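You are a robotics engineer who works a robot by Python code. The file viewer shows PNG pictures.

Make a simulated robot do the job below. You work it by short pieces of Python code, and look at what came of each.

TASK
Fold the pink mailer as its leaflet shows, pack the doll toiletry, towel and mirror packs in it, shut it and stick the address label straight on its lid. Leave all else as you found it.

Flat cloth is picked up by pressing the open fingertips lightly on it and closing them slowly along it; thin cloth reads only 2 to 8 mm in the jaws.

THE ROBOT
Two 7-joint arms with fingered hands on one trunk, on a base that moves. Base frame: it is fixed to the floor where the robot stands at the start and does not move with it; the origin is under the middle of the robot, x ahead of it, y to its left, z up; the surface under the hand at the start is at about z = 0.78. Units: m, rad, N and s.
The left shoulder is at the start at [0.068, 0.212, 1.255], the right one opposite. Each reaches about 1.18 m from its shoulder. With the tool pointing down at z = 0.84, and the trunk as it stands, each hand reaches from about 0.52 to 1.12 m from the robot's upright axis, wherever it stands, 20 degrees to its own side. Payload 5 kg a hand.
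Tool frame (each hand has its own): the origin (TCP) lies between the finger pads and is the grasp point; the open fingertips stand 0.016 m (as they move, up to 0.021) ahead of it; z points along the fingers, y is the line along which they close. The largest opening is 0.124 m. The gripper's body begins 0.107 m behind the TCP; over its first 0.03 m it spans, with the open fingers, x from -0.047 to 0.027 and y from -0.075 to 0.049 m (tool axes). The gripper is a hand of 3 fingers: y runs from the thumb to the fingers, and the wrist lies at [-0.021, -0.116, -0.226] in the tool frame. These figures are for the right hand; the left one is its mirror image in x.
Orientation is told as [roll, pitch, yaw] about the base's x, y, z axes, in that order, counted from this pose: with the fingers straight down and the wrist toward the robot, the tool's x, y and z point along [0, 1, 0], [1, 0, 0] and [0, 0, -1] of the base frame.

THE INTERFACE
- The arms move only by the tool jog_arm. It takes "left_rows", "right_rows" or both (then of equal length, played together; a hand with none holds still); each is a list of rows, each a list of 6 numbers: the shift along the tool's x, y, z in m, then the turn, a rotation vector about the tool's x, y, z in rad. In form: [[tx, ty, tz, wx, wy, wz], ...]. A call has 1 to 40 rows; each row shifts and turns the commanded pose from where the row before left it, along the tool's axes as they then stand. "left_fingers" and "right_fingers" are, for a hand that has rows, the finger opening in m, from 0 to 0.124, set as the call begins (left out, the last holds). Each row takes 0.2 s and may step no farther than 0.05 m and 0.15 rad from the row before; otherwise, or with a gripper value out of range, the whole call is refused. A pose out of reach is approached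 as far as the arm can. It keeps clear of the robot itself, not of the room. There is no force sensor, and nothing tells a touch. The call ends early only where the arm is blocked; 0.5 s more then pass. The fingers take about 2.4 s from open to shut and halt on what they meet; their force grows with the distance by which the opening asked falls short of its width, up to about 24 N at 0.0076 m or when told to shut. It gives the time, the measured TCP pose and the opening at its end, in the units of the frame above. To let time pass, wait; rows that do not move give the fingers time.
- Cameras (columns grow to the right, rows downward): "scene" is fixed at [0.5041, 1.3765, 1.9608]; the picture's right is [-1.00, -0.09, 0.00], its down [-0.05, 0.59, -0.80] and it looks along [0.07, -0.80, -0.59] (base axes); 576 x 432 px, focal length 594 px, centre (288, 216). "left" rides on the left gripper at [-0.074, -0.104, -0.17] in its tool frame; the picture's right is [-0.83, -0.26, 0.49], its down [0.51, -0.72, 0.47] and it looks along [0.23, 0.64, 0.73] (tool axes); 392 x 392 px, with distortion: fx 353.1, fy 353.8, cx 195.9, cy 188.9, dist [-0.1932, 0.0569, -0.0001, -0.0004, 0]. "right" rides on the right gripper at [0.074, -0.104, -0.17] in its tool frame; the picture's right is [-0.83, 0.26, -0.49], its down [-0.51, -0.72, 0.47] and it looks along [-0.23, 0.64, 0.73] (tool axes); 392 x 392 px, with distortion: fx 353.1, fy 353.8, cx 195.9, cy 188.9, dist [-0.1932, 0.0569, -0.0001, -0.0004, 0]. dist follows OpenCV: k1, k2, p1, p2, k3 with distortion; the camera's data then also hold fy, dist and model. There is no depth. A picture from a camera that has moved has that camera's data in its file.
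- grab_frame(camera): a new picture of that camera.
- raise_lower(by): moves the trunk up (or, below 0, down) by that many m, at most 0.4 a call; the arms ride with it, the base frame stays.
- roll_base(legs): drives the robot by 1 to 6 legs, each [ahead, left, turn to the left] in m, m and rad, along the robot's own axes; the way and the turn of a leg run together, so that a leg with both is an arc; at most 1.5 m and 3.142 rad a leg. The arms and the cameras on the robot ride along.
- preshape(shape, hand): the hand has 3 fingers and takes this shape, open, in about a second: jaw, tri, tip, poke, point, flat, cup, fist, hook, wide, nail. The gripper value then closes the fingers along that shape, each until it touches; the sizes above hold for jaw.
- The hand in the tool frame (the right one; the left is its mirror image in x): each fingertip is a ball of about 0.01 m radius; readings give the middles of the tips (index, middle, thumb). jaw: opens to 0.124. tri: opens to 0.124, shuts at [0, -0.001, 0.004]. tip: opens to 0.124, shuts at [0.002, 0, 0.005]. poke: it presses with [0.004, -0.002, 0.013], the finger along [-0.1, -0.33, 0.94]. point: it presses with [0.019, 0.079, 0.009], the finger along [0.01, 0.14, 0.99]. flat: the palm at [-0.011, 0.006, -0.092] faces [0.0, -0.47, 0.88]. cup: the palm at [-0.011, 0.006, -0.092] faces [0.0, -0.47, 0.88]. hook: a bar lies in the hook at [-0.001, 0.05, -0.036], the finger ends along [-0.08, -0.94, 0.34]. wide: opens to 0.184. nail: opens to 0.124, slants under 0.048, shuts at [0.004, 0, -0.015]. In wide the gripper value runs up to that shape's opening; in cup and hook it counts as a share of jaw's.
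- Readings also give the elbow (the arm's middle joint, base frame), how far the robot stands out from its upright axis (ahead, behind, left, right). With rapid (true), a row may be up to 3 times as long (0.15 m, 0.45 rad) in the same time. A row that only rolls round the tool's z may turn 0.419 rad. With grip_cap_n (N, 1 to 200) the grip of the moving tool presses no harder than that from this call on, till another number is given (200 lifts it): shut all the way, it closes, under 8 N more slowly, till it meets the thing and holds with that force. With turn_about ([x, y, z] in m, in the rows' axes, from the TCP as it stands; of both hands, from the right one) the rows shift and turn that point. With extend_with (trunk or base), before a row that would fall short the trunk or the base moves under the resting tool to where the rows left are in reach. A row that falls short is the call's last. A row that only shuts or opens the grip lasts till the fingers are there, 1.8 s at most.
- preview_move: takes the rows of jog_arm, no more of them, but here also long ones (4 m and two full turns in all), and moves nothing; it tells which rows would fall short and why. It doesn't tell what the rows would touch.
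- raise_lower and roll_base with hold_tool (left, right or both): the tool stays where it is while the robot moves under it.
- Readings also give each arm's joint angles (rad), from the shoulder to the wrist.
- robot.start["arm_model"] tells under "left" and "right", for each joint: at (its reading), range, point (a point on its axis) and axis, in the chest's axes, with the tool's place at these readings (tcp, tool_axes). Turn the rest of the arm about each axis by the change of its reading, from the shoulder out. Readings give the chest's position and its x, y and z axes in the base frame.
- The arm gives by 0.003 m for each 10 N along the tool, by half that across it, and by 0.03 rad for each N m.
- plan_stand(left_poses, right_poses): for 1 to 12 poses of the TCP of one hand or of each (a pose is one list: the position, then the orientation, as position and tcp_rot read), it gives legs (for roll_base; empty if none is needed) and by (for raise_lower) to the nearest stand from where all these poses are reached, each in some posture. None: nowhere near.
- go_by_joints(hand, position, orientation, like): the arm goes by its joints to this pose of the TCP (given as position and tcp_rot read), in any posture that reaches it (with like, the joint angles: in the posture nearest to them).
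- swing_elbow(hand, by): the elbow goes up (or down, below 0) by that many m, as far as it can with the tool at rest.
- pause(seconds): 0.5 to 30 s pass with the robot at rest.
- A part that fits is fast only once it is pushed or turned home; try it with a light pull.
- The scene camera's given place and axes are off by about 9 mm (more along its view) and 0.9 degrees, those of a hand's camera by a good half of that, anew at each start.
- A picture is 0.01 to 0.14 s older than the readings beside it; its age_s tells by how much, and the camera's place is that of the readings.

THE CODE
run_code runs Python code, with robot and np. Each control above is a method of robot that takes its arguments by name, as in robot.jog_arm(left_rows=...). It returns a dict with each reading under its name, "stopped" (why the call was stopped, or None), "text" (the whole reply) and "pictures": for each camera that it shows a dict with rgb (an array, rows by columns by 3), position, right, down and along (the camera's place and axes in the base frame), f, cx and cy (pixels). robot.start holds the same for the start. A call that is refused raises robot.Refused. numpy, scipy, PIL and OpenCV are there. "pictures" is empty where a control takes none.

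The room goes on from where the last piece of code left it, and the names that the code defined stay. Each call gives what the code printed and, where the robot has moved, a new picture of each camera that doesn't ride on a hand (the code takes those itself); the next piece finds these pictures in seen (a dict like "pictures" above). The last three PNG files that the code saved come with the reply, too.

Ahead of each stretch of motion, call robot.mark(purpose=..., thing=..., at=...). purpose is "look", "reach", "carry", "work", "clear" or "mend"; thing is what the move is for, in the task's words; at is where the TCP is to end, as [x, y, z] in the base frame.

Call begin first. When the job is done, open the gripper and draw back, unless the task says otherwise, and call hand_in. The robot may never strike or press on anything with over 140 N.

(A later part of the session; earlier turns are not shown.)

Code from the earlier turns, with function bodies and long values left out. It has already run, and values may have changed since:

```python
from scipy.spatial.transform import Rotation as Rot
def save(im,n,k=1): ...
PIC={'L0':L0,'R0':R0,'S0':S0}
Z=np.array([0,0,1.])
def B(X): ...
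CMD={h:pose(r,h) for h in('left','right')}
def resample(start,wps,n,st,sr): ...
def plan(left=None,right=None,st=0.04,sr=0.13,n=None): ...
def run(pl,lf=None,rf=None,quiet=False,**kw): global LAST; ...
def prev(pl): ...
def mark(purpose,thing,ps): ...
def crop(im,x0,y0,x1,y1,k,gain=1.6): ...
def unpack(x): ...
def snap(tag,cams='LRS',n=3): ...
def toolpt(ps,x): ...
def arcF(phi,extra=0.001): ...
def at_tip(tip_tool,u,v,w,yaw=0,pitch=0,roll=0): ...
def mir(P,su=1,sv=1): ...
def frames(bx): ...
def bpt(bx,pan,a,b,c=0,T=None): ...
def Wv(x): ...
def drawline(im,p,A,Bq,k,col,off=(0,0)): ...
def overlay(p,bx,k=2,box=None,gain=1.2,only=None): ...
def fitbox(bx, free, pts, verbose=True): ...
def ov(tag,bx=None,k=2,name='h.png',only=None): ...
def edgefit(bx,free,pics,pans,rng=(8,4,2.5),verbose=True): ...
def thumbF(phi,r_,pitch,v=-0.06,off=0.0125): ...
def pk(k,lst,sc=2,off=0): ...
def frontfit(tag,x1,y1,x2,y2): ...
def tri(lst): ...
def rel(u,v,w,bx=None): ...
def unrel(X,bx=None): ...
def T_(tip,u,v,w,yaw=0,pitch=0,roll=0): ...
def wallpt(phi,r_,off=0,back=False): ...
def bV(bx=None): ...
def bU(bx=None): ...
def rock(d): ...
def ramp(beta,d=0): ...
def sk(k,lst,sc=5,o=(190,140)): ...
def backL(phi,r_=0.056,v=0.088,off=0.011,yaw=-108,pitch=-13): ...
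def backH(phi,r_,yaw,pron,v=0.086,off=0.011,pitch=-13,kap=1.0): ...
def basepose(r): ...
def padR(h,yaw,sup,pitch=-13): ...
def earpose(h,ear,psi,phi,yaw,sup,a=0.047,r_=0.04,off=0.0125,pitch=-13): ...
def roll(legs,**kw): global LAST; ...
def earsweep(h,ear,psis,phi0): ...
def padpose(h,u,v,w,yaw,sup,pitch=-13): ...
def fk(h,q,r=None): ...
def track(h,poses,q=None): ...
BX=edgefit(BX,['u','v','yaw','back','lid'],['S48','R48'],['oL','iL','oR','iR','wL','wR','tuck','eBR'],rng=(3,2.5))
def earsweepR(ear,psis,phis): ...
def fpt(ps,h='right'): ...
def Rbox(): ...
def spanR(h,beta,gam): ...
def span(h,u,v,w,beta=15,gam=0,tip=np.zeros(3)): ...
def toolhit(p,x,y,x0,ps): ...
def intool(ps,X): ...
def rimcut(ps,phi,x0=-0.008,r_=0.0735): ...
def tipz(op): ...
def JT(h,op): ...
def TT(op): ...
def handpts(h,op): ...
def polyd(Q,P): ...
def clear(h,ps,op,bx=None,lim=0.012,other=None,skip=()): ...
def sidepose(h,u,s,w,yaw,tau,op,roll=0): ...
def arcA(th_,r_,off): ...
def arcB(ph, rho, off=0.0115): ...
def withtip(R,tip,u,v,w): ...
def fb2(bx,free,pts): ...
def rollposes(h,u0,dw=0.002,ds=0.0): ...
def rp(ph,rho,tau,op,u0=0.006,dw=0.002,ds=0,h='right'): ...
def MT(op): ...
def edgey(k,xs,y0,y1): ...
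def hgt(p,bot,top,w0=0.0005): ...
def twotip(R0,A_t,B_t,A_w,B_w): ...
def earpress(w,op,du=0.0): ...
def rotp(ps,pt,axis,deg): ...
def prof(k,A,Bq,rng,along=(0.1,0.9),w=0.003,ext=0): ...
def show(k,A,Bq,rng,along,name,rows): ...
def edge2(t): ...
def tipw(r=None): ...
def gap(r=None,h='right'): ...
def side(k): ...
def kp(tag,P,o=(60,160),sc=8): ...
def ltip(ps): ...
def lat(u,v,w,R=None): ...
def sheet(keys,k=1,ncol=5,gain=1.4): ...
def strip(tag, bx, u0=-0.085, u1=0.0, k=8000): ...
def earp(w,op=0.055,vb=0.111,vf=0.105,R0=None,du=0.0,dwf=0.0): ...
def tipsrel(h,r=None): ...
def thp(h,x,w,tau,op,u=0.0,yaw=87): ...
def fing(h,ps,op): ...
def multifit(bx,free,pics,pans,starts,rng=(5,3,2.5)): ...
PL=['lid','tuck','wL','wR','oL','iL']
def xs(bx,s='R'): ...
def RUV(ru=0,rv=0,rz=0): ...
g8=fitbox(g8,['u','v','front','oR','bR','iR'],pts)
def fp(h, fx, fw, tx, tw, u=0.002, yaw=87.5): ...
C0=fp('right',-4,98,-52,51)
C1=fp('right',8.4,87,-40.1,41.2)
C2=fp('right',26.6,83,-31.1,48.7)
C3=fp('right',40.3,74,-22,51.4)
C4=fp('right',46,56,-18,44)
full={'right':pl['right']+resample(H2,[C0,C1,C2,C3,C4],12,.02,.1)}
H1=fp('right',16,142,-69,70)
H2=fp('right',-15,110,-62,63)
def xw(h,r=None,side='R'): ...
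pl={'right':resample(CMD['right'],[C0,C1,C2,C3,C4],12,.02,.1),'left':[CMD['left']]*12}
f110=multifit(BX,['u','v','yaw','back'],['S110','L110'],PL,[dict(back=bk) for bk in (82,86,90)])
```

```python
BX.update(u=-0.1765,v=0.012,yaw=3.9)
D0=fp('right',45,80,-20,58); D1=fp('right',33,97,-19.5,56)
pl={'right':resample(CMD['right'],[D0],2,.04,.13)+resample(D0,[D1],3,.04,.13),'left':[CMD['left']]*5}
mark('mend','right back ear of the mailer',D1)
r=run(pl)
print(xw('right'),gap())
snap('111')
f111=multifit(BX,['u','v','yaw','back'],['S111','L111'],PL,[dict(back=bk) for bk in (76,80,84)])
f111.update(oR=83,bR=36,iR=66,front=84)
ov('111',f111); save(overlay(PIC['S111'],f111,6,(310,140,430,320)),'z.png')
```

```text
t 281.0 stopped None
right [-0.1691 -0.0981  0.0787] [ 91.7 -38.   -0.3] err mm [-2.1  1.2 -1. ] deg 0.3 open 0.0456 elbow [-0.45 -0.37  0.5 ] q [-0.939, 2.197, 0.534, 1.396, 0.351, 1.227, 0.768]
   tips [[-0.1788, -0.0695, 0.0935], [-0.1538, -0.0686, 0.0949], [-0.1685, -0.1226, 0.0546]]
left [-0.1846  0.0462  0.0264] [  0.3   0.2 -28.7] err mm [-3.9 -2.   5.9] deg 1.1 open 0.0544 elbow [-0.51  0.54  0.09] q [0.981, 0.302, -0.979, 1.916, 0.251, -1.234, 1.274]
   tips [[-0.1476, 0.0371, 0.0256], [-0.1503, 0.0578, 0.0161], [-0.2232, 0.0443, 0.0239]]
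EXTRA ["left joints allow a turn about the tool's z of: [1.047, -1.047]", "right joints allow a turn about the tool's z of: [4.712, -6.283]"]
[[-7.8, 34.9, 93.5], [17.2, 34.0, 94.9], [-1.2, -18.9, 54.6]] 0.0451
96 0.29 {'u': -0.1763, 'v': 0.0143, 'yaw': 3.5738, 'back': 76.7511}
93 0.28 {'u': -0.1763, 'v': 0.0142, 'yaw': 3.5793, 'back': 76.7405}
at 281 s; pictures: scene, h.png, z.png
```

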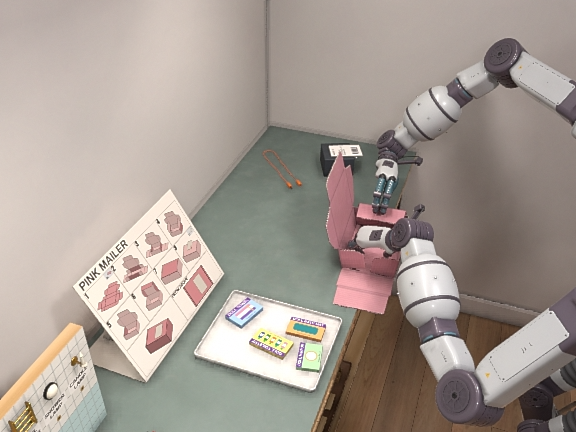

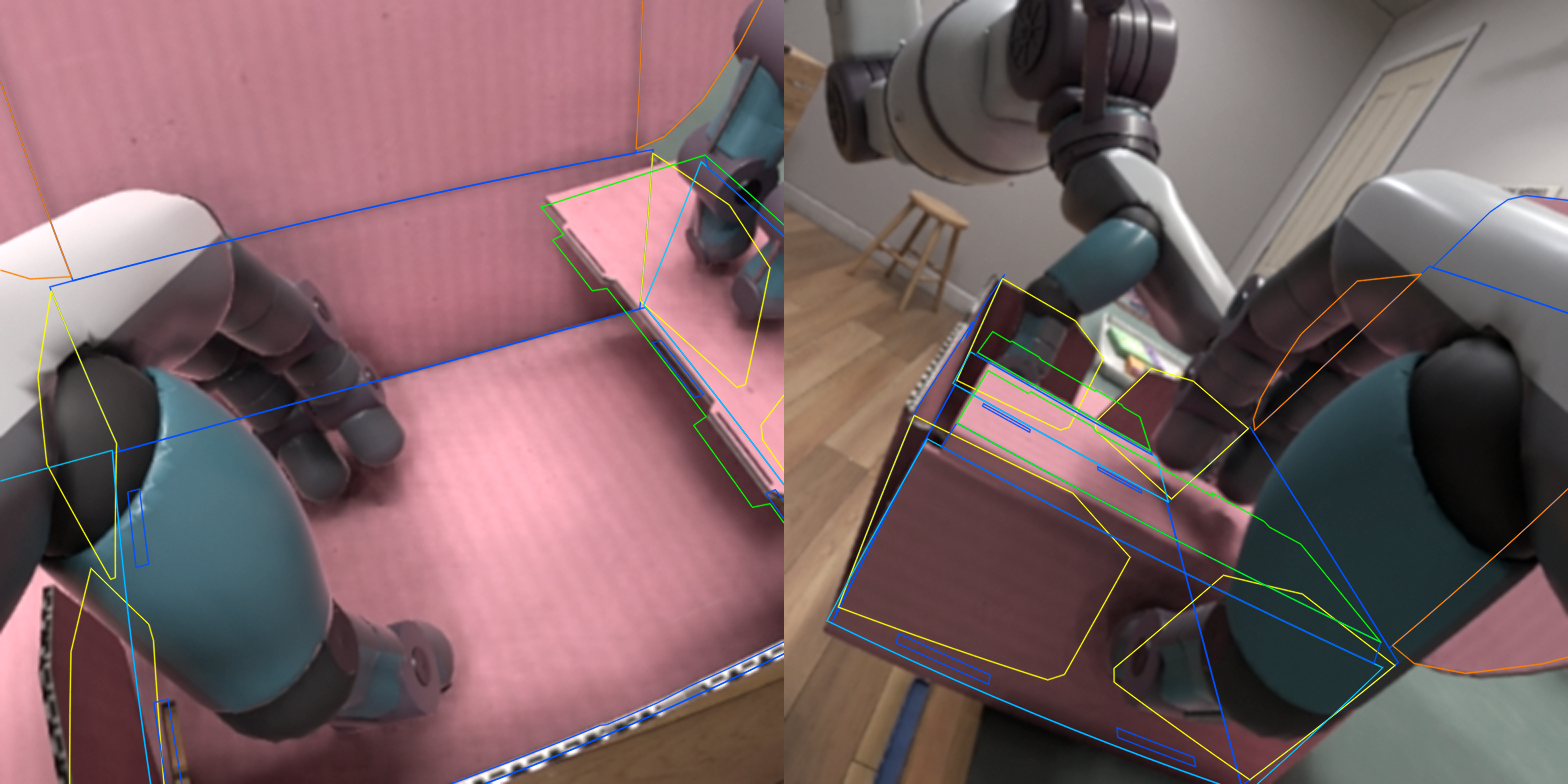

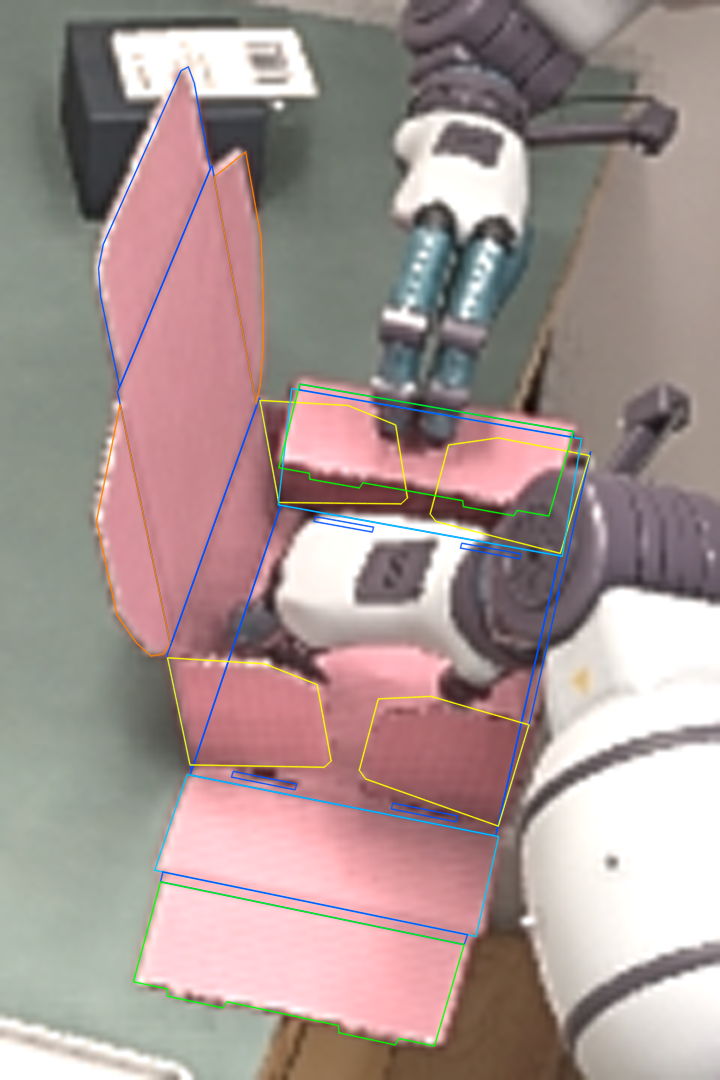

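```python
def gam(im,g=0.55): return (255*(im/255.)**g).astype(np.uint8)
snap('112','LS',6)
a=gam(crop(PIC['S112']['rgb'],350,198,410,232,16,1.3)); b=gam(crop(PIC['L112']['rgb'],260,70,392,206,4,1.3))
save(np.hstack([a,b]),'z.png')
ims=[]
for e in (92,105,120):
    ims.append(gam(overlay(PIC['S112'],dict(f111,eBR=e,eFR=e),10,(350,198,410,232),only=['eBR','eFR'])))
save(np.hstack(ims),'h.png')
save(np.hstack([gam(overlay(PIC['L'+t],bx,4,(260,70,392,256),only=['eBR','eFR'])) for t,bx in (('110',dict(f110,eBR=140)),('112',dict(f111,eBR=110)),('112',dict(f111,eBR=125)))]),'l.png')
```

```text
at 281 s; pictures: z.png, h.png, l.png
```

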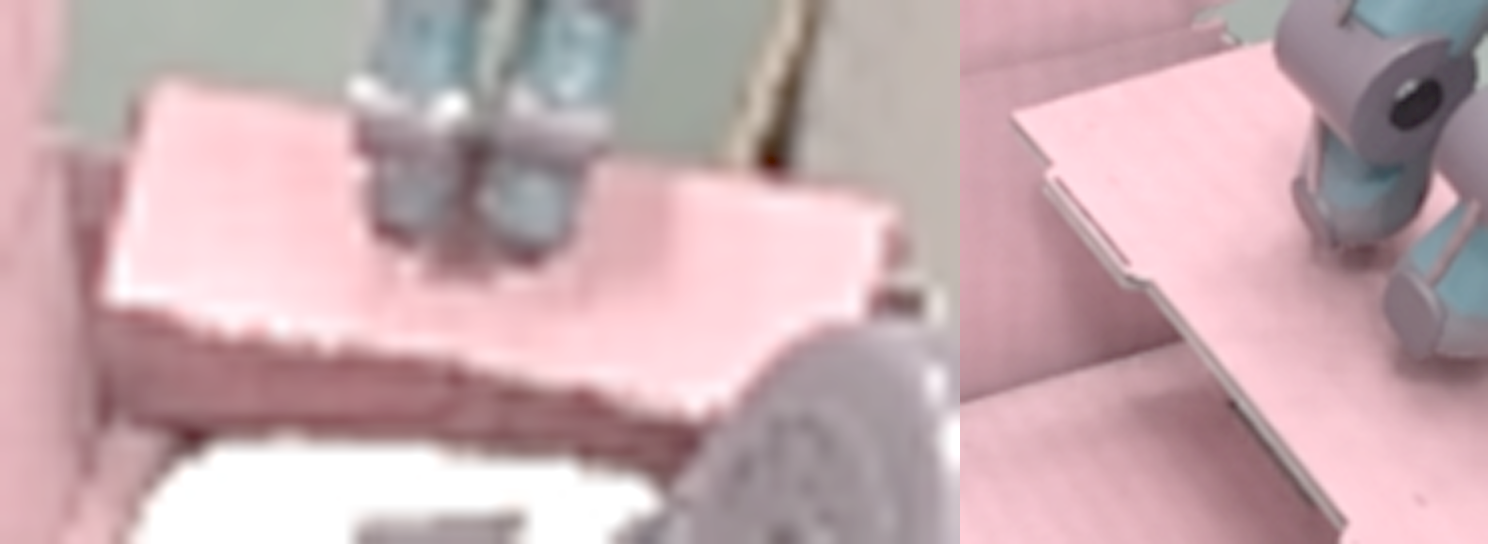

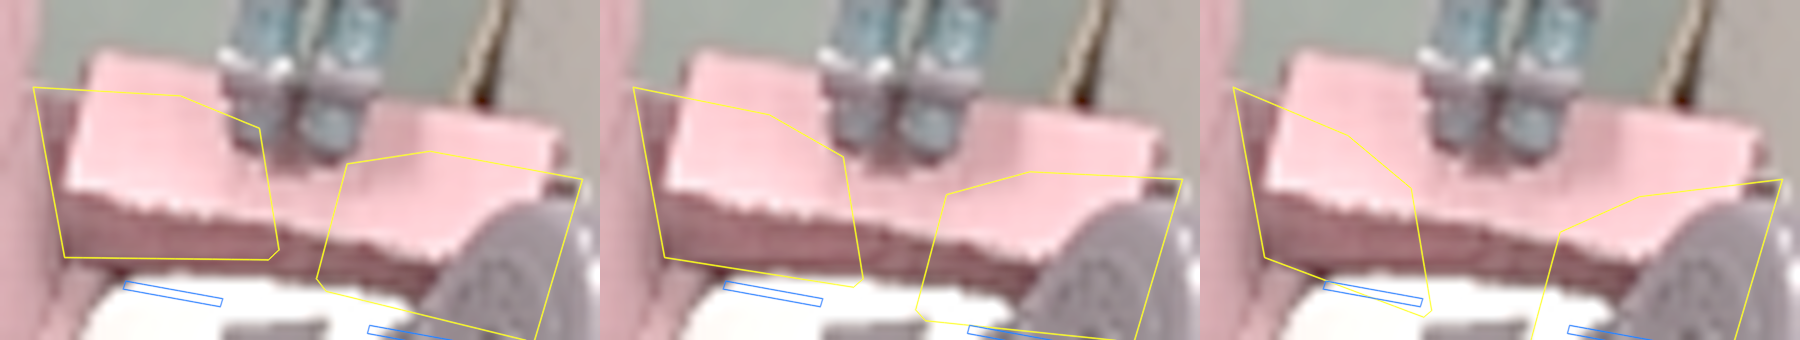

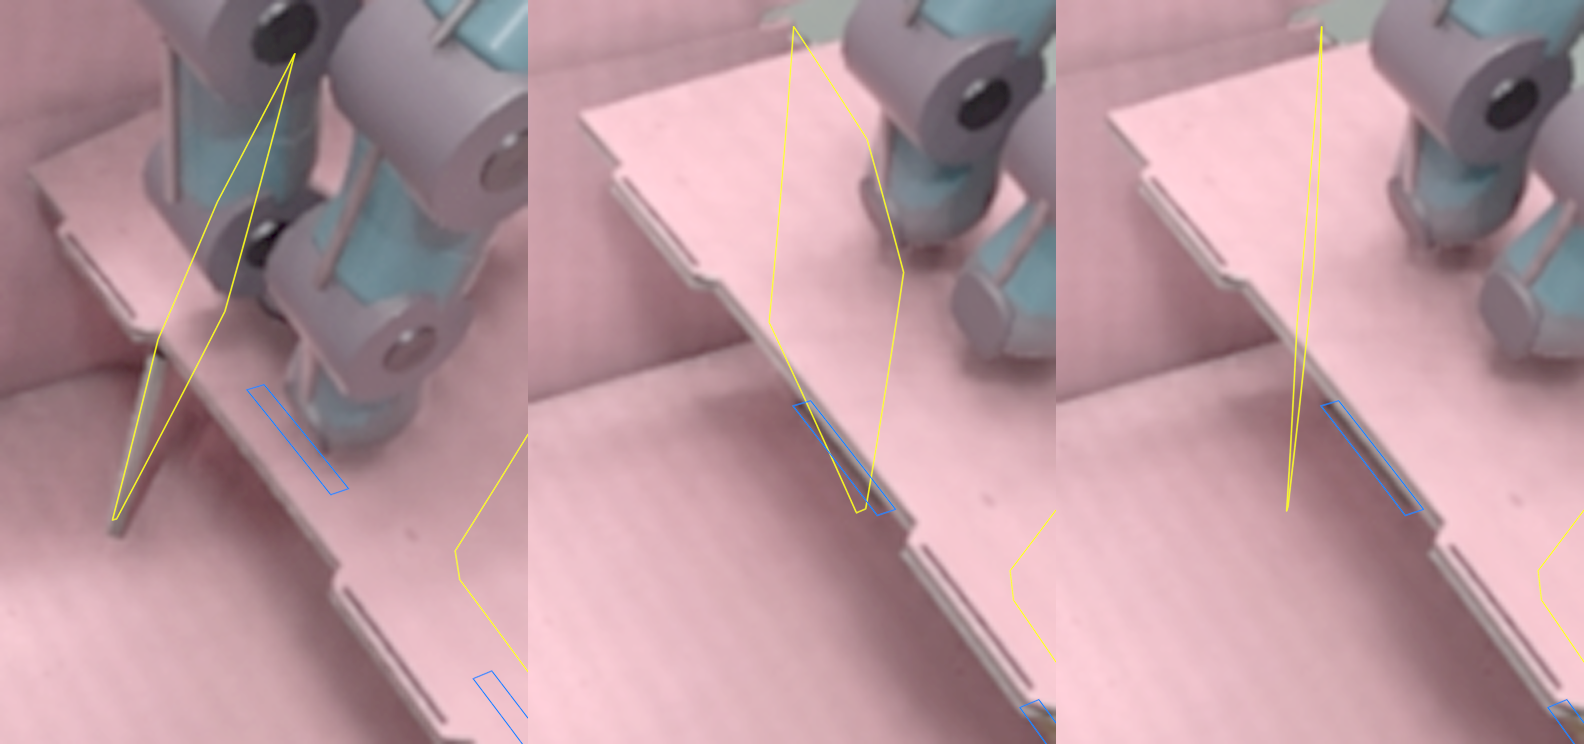

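```python
K0=fp('right',28,92,-19.5,60); K1=fp('right',34,77,-19,55); K2=fp('right',37,54,-18,43)
pl={'right':resample(CMD['right'],[K0,K1,K2],7,.02,.1),'left':[CMD['left']]*7}
mark('work','right inner wall of the mailer',K2)
r=run(pl,rf=0.036)
print(xw('right'),gap())
snap('113')
f113=multifit(BX,['u','v','yaw','back'],['S113','L113'],PL,[dict(back=bk) for bk in (84,88,91)])
f113.update(oR=84,bR=50,iR=91,front=86)
ov('113',f113); save(overlay(PIC['S113'],f113,6,(310,140,430,320)),'z.png')
```

```text
t 283.0 stopped None
right [-0.1672 -0.0927  0.0519] [ 91.3 -11.3  -0.1] err mm [-0.   2.2 -0.5] deg 0.2 open 0.0344 elbow [-0.42 -0.33  0.59] q [-0.709, 2.334, 0.319, 1.588, 0.159, 0.808, 0.932]
   tips [[-0.1767, -0.068, 0.0508], [-0.1514, -0.0653, 0.0528], [-0.167, -0.1157, 0.0449]]
left [-0.1834  0.0466  0.0269] [  0.3   0.2 -28.7] err mm [-2.6 -1.6  6.4] deg 1.1 open 0.0553 elbow [-0.51  0.54  0.09] q [0.979, 0.302, -0.979, 1.918, 0.251, -1.236, 1.274]
   tips [[-0.1464, 0.0375, 0.026], [-0.1462, 0.0574, 0.0155], [-0.222, 0.0447, 0.0245]]
EXTRA ["left joints allow a turn about the tool's z of: [1.047, -1.047]", "right joints allow a turn about the tool's z of: [3.84, -6.283]"]
[[-5.6, 36.2, 50.8], [19.8, 37.2, 52.8], [0.8, -12.1, 44.9]] 0.0271
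87 0.34 {'u': -0.1752, 'v': 0.014, 'yaw': 3.7878, 'back': 82.4009}
27 1.73 {'u': -0.1626, 'v': 0.0128, 'yaw': 8.0863, 'back': 95.1106}
at 283 s; pictures: scene, h.png, z.png
```

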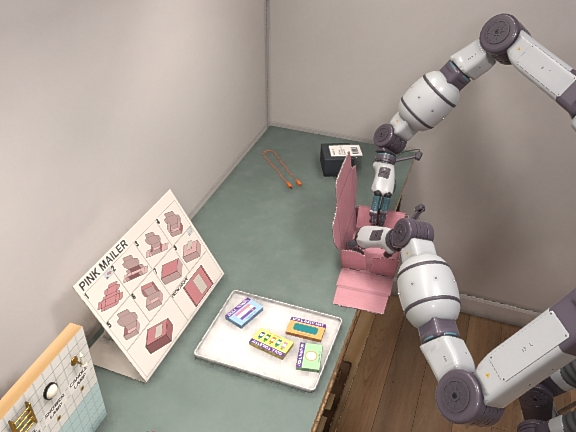

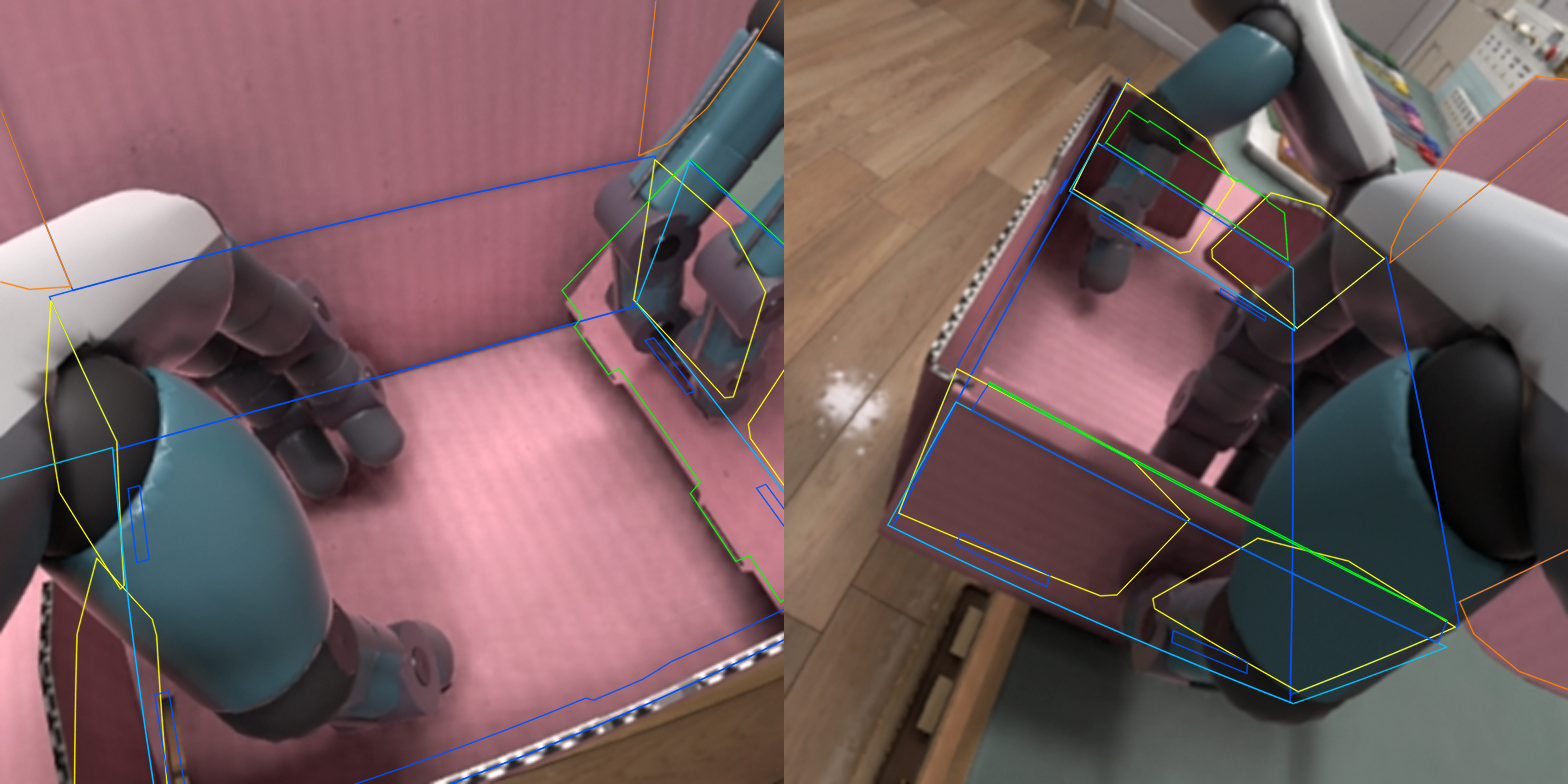

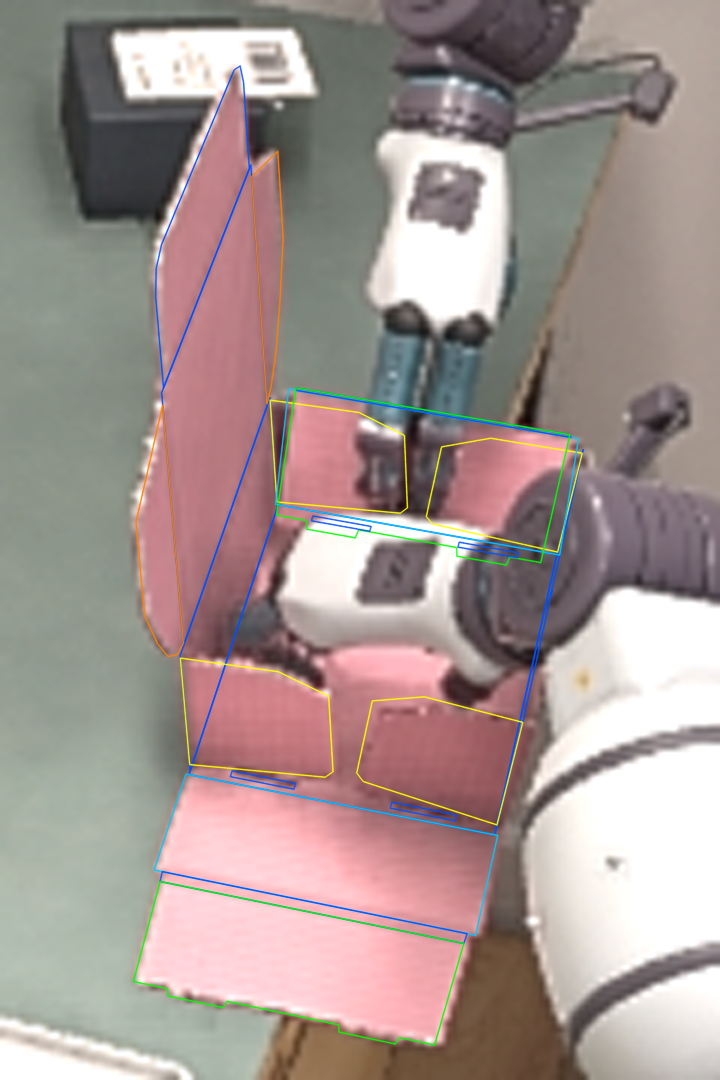

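```python
def tp(h,x,w,tau=0,u=0.0,yaw=87.5):
    k=1 if h=='left' else -1
    return T_(np.array([0,0,0.004]),u,k*(0.116-x/1000),w/1000,-k*yaw,-tau,0)
K3=tp('right',6,41,4,u=-0.008); K4=tp('right',1.5,33,0,u=-0.018)
pl={'right':resample(CMD['right'],[K3],4,.02,.1)+resample(K3,[K4],6,.02,.1)}
mark('work','right inner wall of the mailer',K4)
r=run(pl,rf=0.0,grip_cap_n=8)
print(xw('right'),gap())
snap('114',n=5)
f114=multifit(BX,['u','v','yaw','back'],['S114','L114'],PL,[dict(back=bk) for bk in (82,86)])
f114.update(oR=90,bR=60,iR=120,front=85)
ov('114',f114); save(np.hstack([gam(crop(PIC['L114']['rgb'],292,120,392,290,6,1.3),0.7),gam(overlay(PIC['L114'],f114,6,(292,120,392,290),only=['iR']),0.7)]),'z.png')
```

```text
t 285.5 stopped None
right [-0.1861 -0.1012  0.0389] [91.1 -0.1 -0.3] err mm [0.6 2.2 1.9] deg 0.4 open 0.0216 elbow [-0.41 -0.31  0.61] q [-0.625, 2.391, 0.241, 1.702, 0.017, 0.627, 1.07]
   tips [[-0.1944, -0.0828, 0.0347], [-0.1717, -0.08, 0.034], [-0.1859, -0.1176, 0.0365]]
EXTRA ["right joints allow a turn about the tool's z of: [3.491, -6.283]"]
[[-24.3, 22.7, 34.7], [-1.5, 23.9, 34.0], [-18.2, -12.7, 36.5]] 0.014
97 0.26 {'u': -0.1754, 'v': 0.0126, 'yaw': 3.1512, 'back': 83.1023}
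92 0.3 {'u': -0.1754, 'v': 0.0126, 'yaw': 3.1567, 'back': 83.0958}
at 286 s; pictures: scene, h.png, z.png
```

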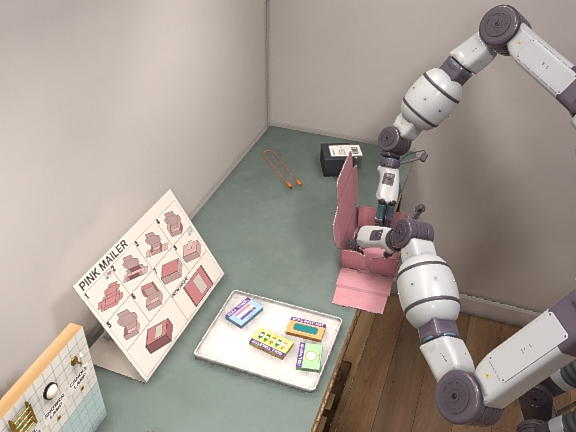

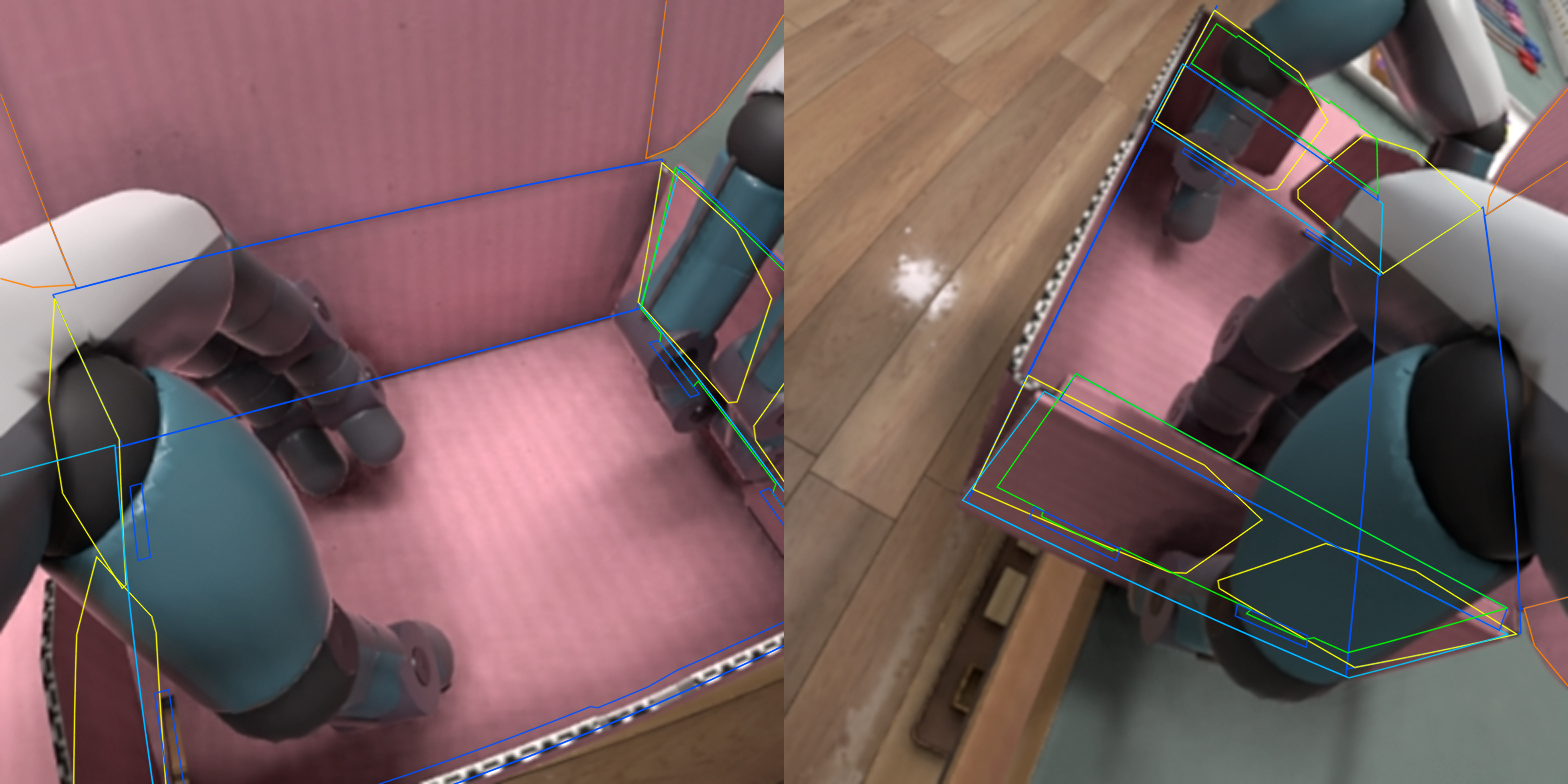

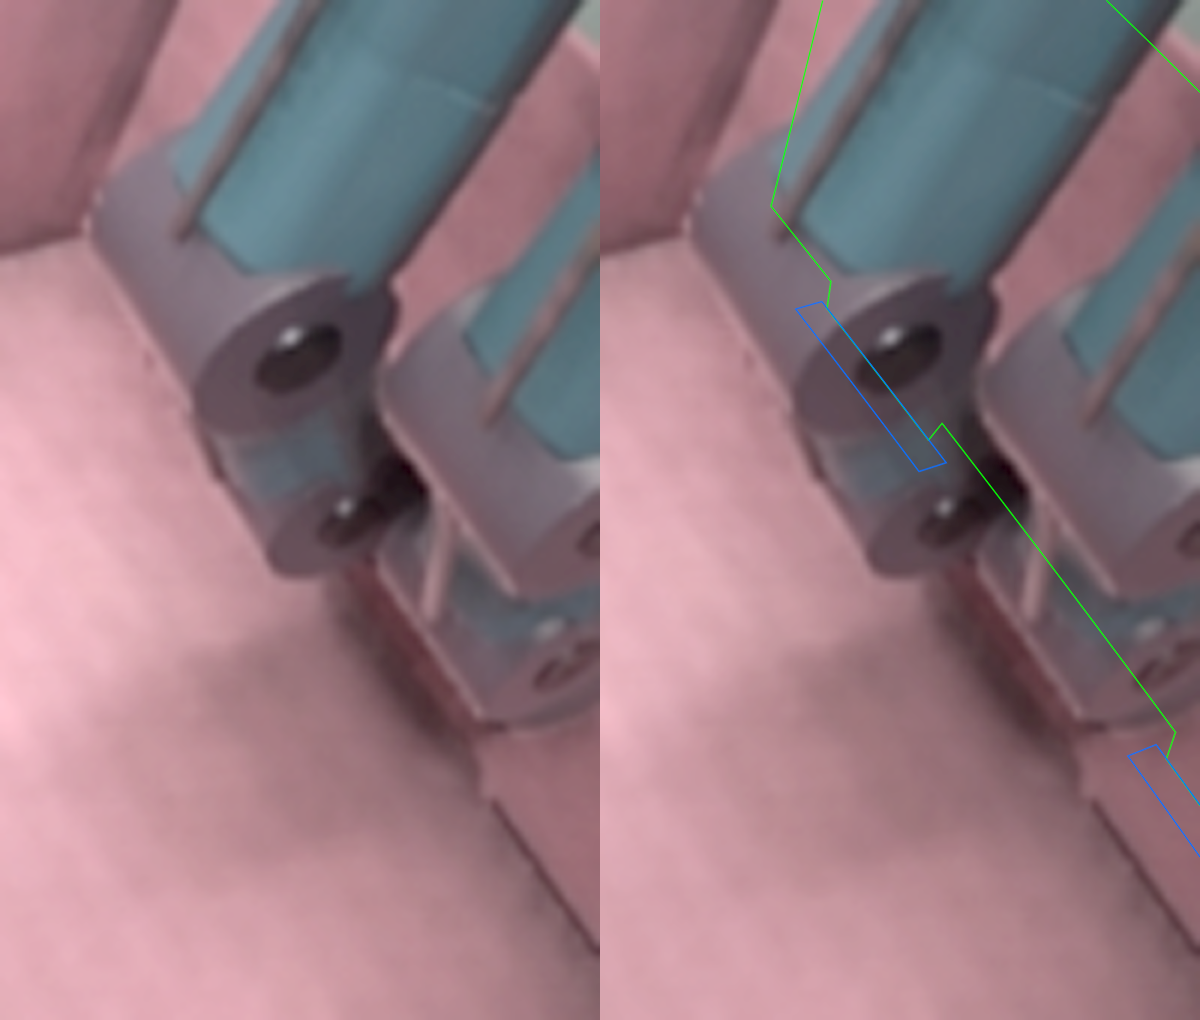

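```python
BX.update(u=-0.1762,v=0.0112,yaw=3.3,back=83,front=83.5,oR=89.5,bR=50,iR=120)
print(xw('right'))
def topL(u,x,w,tau,op=0.02,yaw=-90,roll=0):
    return T_(JT('left',op),u,-(0.116-x/1000),w/1000,yaw,-tau,roll)
for tau in (20,30,40,50):
    for u in (0.042,0.048):
        for yaw in (-90,-80):
            ps=topL(u,4,86,tau,yaw=yaw)
            print(tau,u,yaw,clear('left',ps,0.02,dict(BX,back=88),other=(CMD['right'],0.014),lim=0.012,skip=('bR','oR','iR','eBR')))
```

```text
[[-23.5, 23.2, 34.7], [-0.8, 24.7, 34.0], [-17.1, -12.1, 36.5]]
20 0.042 -90 wrist-tuck:-30 wrist-lid:-15 wrist-wL:-8 idx-OTHERpalm:-3 mid-wR:11
20 0.042 -80 idx-OTHERpalm:-3 wrist-tuck:6 palm-lid:11 mid-wR:12
20 0.048 -90 wrist-tuck:-36 wrist-lid:-18 wrist-wL:-11 idx-OTHERpalm:3 mid-wR:5 midT-back:10
20 0.048 -80 wrist-tuck:-0 idx-OTHERpalm:2 palm-lid:5 mid-wR:6 midT-back:11
30 0.042 -90 wrist-wL:-31 wrist-lid:-27 wrist-tuck:-24 idx-OTHERpalm:-5 mid-wR:12
30 0.042 -80 idx-OTHERpalm:-6 wrist-wL:9 wrist-lid:11
30 0.048 -90 wrist-wL:-37 wrist-lid:-32 wrist-tuck:-28 idx-OTHERpalm:1 mid-wR:6 midT-back:10
30 0.048 -80 idx-OTHERpalm:0 wrist-wL:3 wrist-lid:5 wrist-tuck:6 mid-wR:7 midT-back:11
40 0.042 -90 wrist-wL:-33 wrist-lid:-14 idx-OTHERpalm:-2 wrist-tuck:10
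40 0.042 -80 idx-OTHERpalm:-6 wrist-wL:11
40 0.048 -90 wrist-wL:-39 wrist-lid:-17 idx-OTHERpalm:3 mid-wR:7 wrist-tuck:8 midT-back:10
40 0.048 -80 idx-OTHERpalm:-1 wrist-wL:5 midT-wR:8 mid-lid:8 midT-back:11
50 0.042 -90 wrist-wL:-35 idx-OTHERpalm:-5 wrist-lid:-5 cam-eFL:6
50 0.042 -80 idx-OTHERpalm:-10 cam-front:7 wrist-wL:11
50 0.048 -90 wrist-wL:-41 neck-lid:-9 idx-OTHERpalm:1 cam-eFL:7 mid-wR:7 midT-back:10
50 0.048 -80 idx-OTHERpalm:-4 wrist-wL:5 midT-wR:8 midT-lid:8 cam-front:10 midT-back:11
at 286 s; pictures: none, as the robot has not moved
```

```python
def topS(u,x,w,beta,op,gam=0,pit=0):
    R=RUV(0,pit)@spanR('left',beta,gam)
    return withtip(R,MT(op),u,-(0.116-x/1000),w/1000)
for op in (0.0,0.055,0.11):
  for beta in (35,50):
    for gam in (0,-15,15):
      for pit in (-10,0):
        ps=topS(0.053,4,86,beta,op,gam,pit)
        X=unrel(B(ps[0]+TT(op)@ps[1].T)).round(3)
        print(op,beta,gam,pit,X.tolist(),clear('left',ps,op,dict(BX,back=88),other=(CMD['right'],0.014),lim=0.008,skip=('bR','oR','iR','eBR')))
```

```text
0.0 35 0 -10 [0.031, -0.12, 0.096] th-OTHERmid:-19 mid-lid:-10 idx-wR:1
0.0 35 0 0 [0.033, -0.12, 0.1] th-OTHERpalm:-19 idx-lid:-12 idx-wR:-5
0.0 35 -15 -10 [0.033, -0.125, 0.096] th-OTHERpalm:-24 mid-lid:3 idx-wR:6
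0.0 35 -15 0 [0.036, -0.125, 0.1] th-OTHERpalm:-23 idx-lid:-6 idx-wR:-1
0.0 35 15 -10 [0.029, -0.115, 0.096] palm-lid:-16 th-OTHERmid:-15 idx-wR:-5
0.0 35 15 0 [0.031, -0.115, 0.1] palm-lid:-17 idx-wR:-10 th-OTHERmid:-8
0.0 50 0 -10 [0.031, -0.124, 0.093] th-OTHERpalm:-20 mid-lid:-8 idx-wR:-2
0.0 50 0 0 [0.033, -0.124, 0.097] th-OTHERpalm:-18 idx-lid:-13 idx-wR:-11
0.0 50 -15 -10 [0.035, -0.128, 0.094] th-OTHERpalm:-22 idx-lid:1 idx-wR:2
0.0 50 -15 0 [0.036, -0.128, 0.097] th-OTHERpalm:-25 idx-lid:-10 idx-wR:-6
0.0 50 15 -10 [0.029, -0.118, 0.093] th-OTHERpalm:-24 palm-lid:-12 idx-wR:-7
0.0 50 15 0 [0.03, -0.118, 0.097] th-OTHERpalm:-15 palm-lid:-15 idx-wR:-12
0.055 35 0 -10 [-0.024, -0.12, 0.086] th-OTHERidx:-15 mid-lid:5 thT-eFR:6
0.055 35 0 0 [-0.022, -0.12, 0.1] th-OTHERpalm:-21 mid-lid:-0 idx-wR:4
0.055 35 -15 -10 [-0.019, -0.14, 0.087] thT-OTHERth:-11
0.055 35 -15 0 [-0.018, -0.14, 0.1] th-OTHERpalm:-16 idx-lid:7 idx-wR:7
0.055 35 15 -10 [-0.023, -0.101, 0.086] th-OTHERidx:-21 mid-lid:-6 mid-wR:6 thT-eFR:8
0.055 35 15 0 [-0.022, -0.101, 0.1] th-OTHERidx:-15 mid-lid:-13 idx-wR:-1
0.055 50 0 -10 [-0.023, -0.124, 0.084] th-OTHERpalm:-17 thT-eFR:6 mid-lid:7
0.055 50 0 0 [-0.022, -0.124, 0.097] th-OTHERpalm:-19 mid-lid:0 idx-wR:1
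0.055 50 -15 -10 [-0.018, -0.143, 0.085] thT-OTHERth:-14
0.055 50 -15 0 [-0.017, -0.143, 0.097] th-OTHERpalm:-20 idx-wR:4 idx-lid:4
0.055 50 15 -10 [-0.024, -0.104, 0.084] th-OTHERidx:-21 mid-lid:-1 thT-eFR:4 mid-wR:5
0.055 50 15 0 [-0.023, -0.104, 0.097] th-OTHERpalm:-18 mid-lid:-10 idx-wR:-2
0.11 35 0 -10 [-0.078, -0.12, 0.077] thT-eFR:-3 thT-front:-1 idx-OTHERpalm:8
0.11 35 0 0 [-0.077, -0.12, 0.1] th-OTHERpalm:11
0.11 35 -15 -10 [-0.071, -0.154, 0.078] idx-OTHERpalm:-3
0.11 35 -15 0 [-0.071, -0.154, 0.1] idx-OTHERpalm:7
0.11 35 15 -10 [-0.075, -0.086, 0.077] thT-front:-2 mid-lid:7 th-OTHERidx:16
0.11 35 15 0 [-0.075, -0.086, 0.1] mid-lid:3 th-OTHERidx:11
0.11 50 0 -10 [-0.077, -0.124, 0.074] thT-eFR:-1 thT-front:-0 idx-OTHERpalm:6
0.11 50 0 0 [-0.077, -0.124, 0.097] th-OTHERpalm:10
0.11 50 -15 -10 [-0.07, -0.157, 0.076] mid-OTHERmid:-4
0.11 50 -15 0 [-0.07, -0.157, 0.097] mid-OTHERmid:5
0.11 50 15 -10 [-0.076, -0.089, 0.075] thT-front:-3 idx-OTHERpalm:13
0.11 50 15 0 [-0.076, -0.089, 0.097] mid-lid:5 th-OTHERidx:9
at 286 s; pictures: none, as the robot has not moved
```

```python
OPL=0.112
def pressS(F,x=3.0,u=0.053,wc=86.5,beta=45,pit=1.5,fin=0.15,h='left'):
    p,R=topS(u,x,wc,beta,OPL,0,pit)
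    f=F*(Z-fin*(Wv(rel(0,1,0))-Wv(rel(0,0,0))))
    ft=R.T@f; tip=MT(OPL)
    dfin=np.array([0.15e-3*ft[0],0,0])            # finger gives sideways
    p=p-R@dfin
    dp=R@(np.array([0.15e-3,0.15e-3,0.3e-3])*ft); dr=0.03*np.cross(R@tip,f)
    return (p-dp,Rot.from_rotvec(-dr).as_matrix()@R)
Hh=topS(0.053,2.0,101,45,OPL,0,1.5)
M1=topS(0.040,135,85,52,0.085,0,6); M2=topS(0.050,65,108,46,OPL,0,3)
pl=plan(left=[M1,M2,Hh],st=0.03)
for i,p in enumerate(pl['left']):
    op=min(OPL,0.055+0.0104*(i+1)); print(i,clear('left',p,op,BX,other=(CMD['right'],0.014),lim=0.010))
prev(pl)
mark('reach','top of the right inner wall',Hh)
r=run(pl,lf=OPL)
print(xw('left'),xw('right'),gap())
snap('115')
f115=multifit(BX,['u','v','yaw','back'],['S115','L115'],PL,[dict(yaw=y) for y in (3,5)])
ov('115',f115); save(overlay(PIC['S115'],f115,6,(310,140,430,320)),'z.png')
```

```text
0 
1 
2 
3 
4 
5 
6 
7 th-OTHERpalm:14
every row is in reach
left fingertips at the last pose, as now bent (base frame): [[0.357, -0.22, 0.897], [0.361, -0.204, 0.881], [0.285, -0.199, 0.895]]
t 287.7 stopped None
left [-0.1834 -0.1123  0.1155] [  3.7   1.3 -44.6] err mm [-1.9 -0.5 -1.4] deg 0.6 open 0.1111 elbow [-0.49  0.41  0.08] q [0.997, 0.028, -0.969, 1.819, 0.148, -1.194, 1.457]
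   tips [[-0.1174, -0.1178, 0.1168], [-0.1189, -0.1006, 0.0992], [-0.2497, -0.1186, 0.1151]]
EXTRA ["left joints allow a turn about the tool's z of: [5.236, -1.222]"]
[[51.3, -16.1, 116.8], [50.8, 1.0, 99.2], [-80.8, -9.4, 115.1]] [[-25.3, 18.8, 33.8], [-1.6, 21.1, 33.5], [-17.3, -14.4, 35.9]] 0.0119
89 0.26 {'u': -0.1758, 'v': 0.0094, 'yaw': 3.1133, 'back': 83.291}
80 0.3 {'u': -0.1757, 'v': 0.0094, 'yaw': 3.1176, 'back': 83.3088}
at 288 s; pictures: scene, h.png, z.png
```

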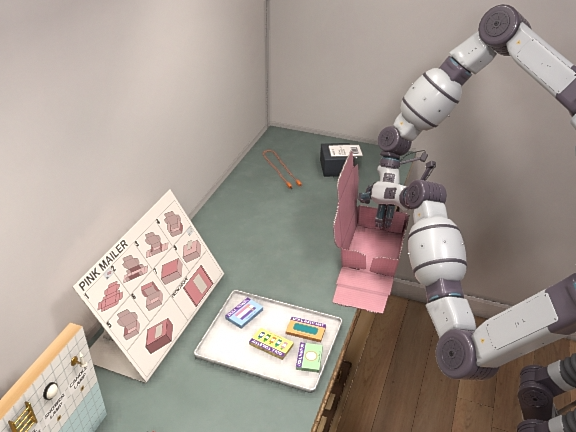

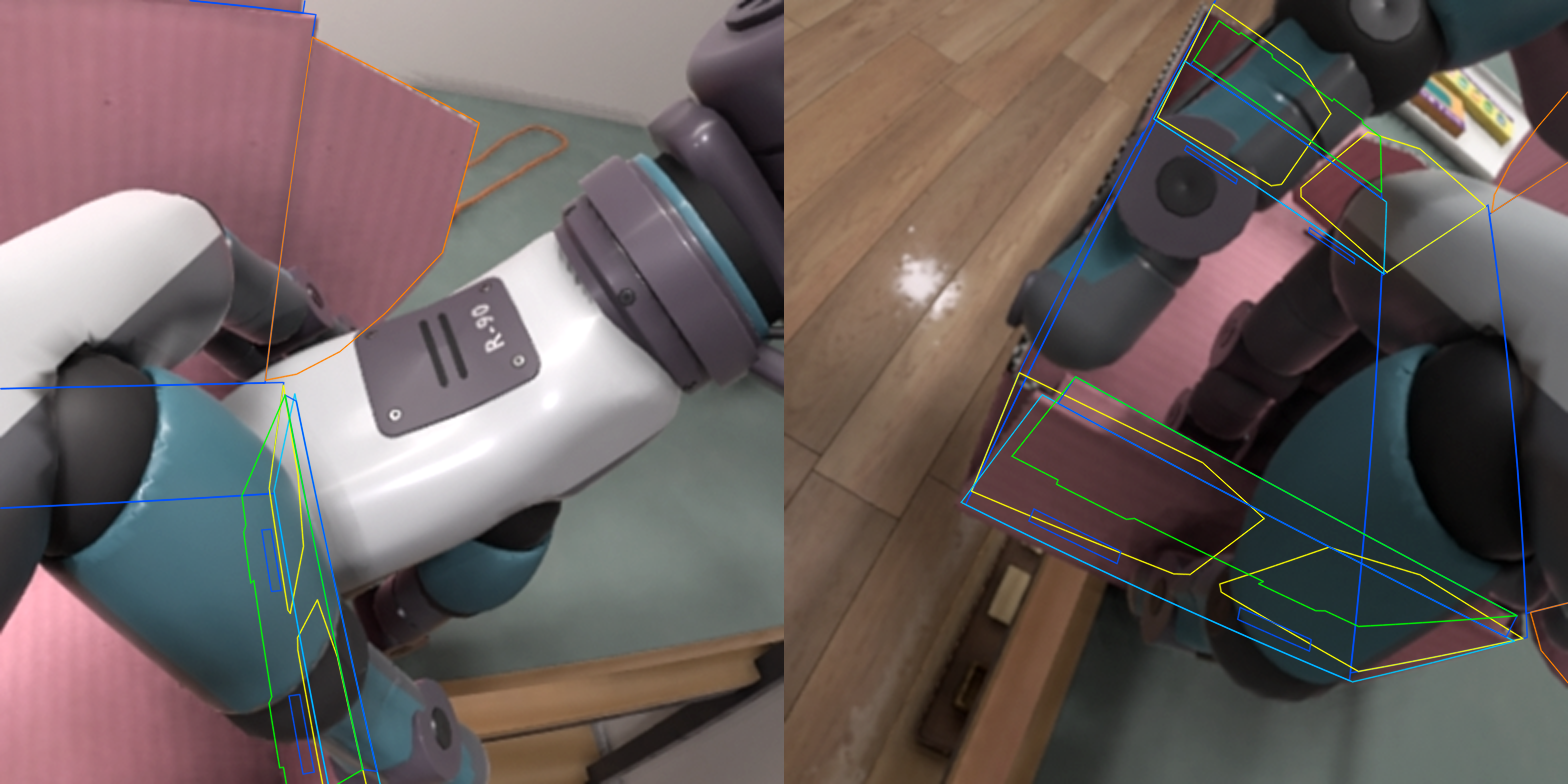

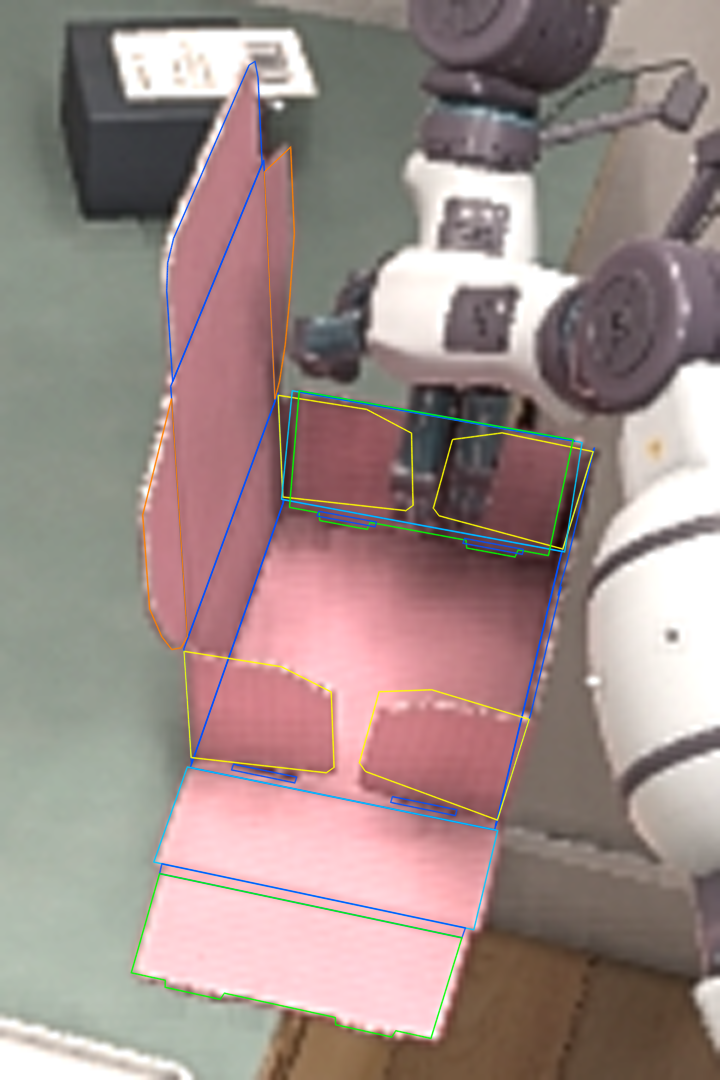

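```python
BX.update(u=-0.1765,v=0.008,yaw=3.1)
T0=topS(0.054,3.5,90,45,OPL,0,1.5); T1=pressS(26,x=3.5,u=0.054,wc=86)
pl={'left':resample(CMD['left'],[T0],2,.04,.13)+resample(T0,[T1],4,.04,.13),'right':[CMD['right']]*6}
mark('work','top of the right inner wall',T1)
r=run(pl)
print(xw('left'),xw('right'),gap())
snap('116',n=4)
f116=multifit(BX,['u','v','yaw','back'],['S116','L116'],PL,[dict(back=y) for y in (84,87)])
def cmp(t1,t2):
    save(np.hstack([crop(PIC['S'+t]['rgb'],350,195,420,245,12,1.5) for t in (t1,t2)]),'z.png')
    save(np.hstack([crop(PIC['R'+t]['rgb'],80,130,260,280,5,1.7) for t in (t1,t2)]),'h.png')
cmp('115','116')
```

```text
t 289.4 stopped None
left [-0.185  -0.1122  0.1011] [  3.8   2.2 -45.3] err mm [-3.5  0.1  7. ] deg 2.2 open 0.1115 elbow [-0.5   0.41  0.08] q [0.976, 0.03, -0.965, 1.799, 0.15, -1.161, 1.456]
   tips [[-0.1189, -0.1176, 0.1015], [-0.1189, -0.1024, 0.0872], [-0.2512, -0.1186, 0.1018]]
right [-0.1879 -0.1022  0.0372] [91.1  0.2 -0.2] err mm [-1.2  1.2  0.2] deg 0.4 open 0.0176 elbow [-0.41 -0.31  0.62] q [-0.635, 2.391, 0.241, 1.696, 0.017, 0.625, 1.068]
   tips [[-0.1971, -0.0871, 0.0336], [-0.1732, -0.0856, 0.0331], [-0.1857, -0.1176, 0.035]]
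EXTRA ["left joints allow a turn about the tool's z of: [5.236, -1.222]", "right joints allow a turn about the tool's z of: [1.571, -2.793]"]
[[50.7, -12.5, 101.5], [51.6, 2.7, 87.2], [-81.5, -6.4, 101.8]] [[-25.7, 22.2, 33.6], [-1.8, 22.4, 33.1], [-16.0, -8.9, 35.0]] 0.0097
92 0.26 {'u': -0.1758, 'v': 0.0099, 'yaw': 3.156, 'back': 83.2866}
91 0.28 {'u': -0.1758, 'v': 0.0099, 'yaw': 3.1519, 'back': 83.3114}
at 289 s; pictures: scene, z.png, h.png
```

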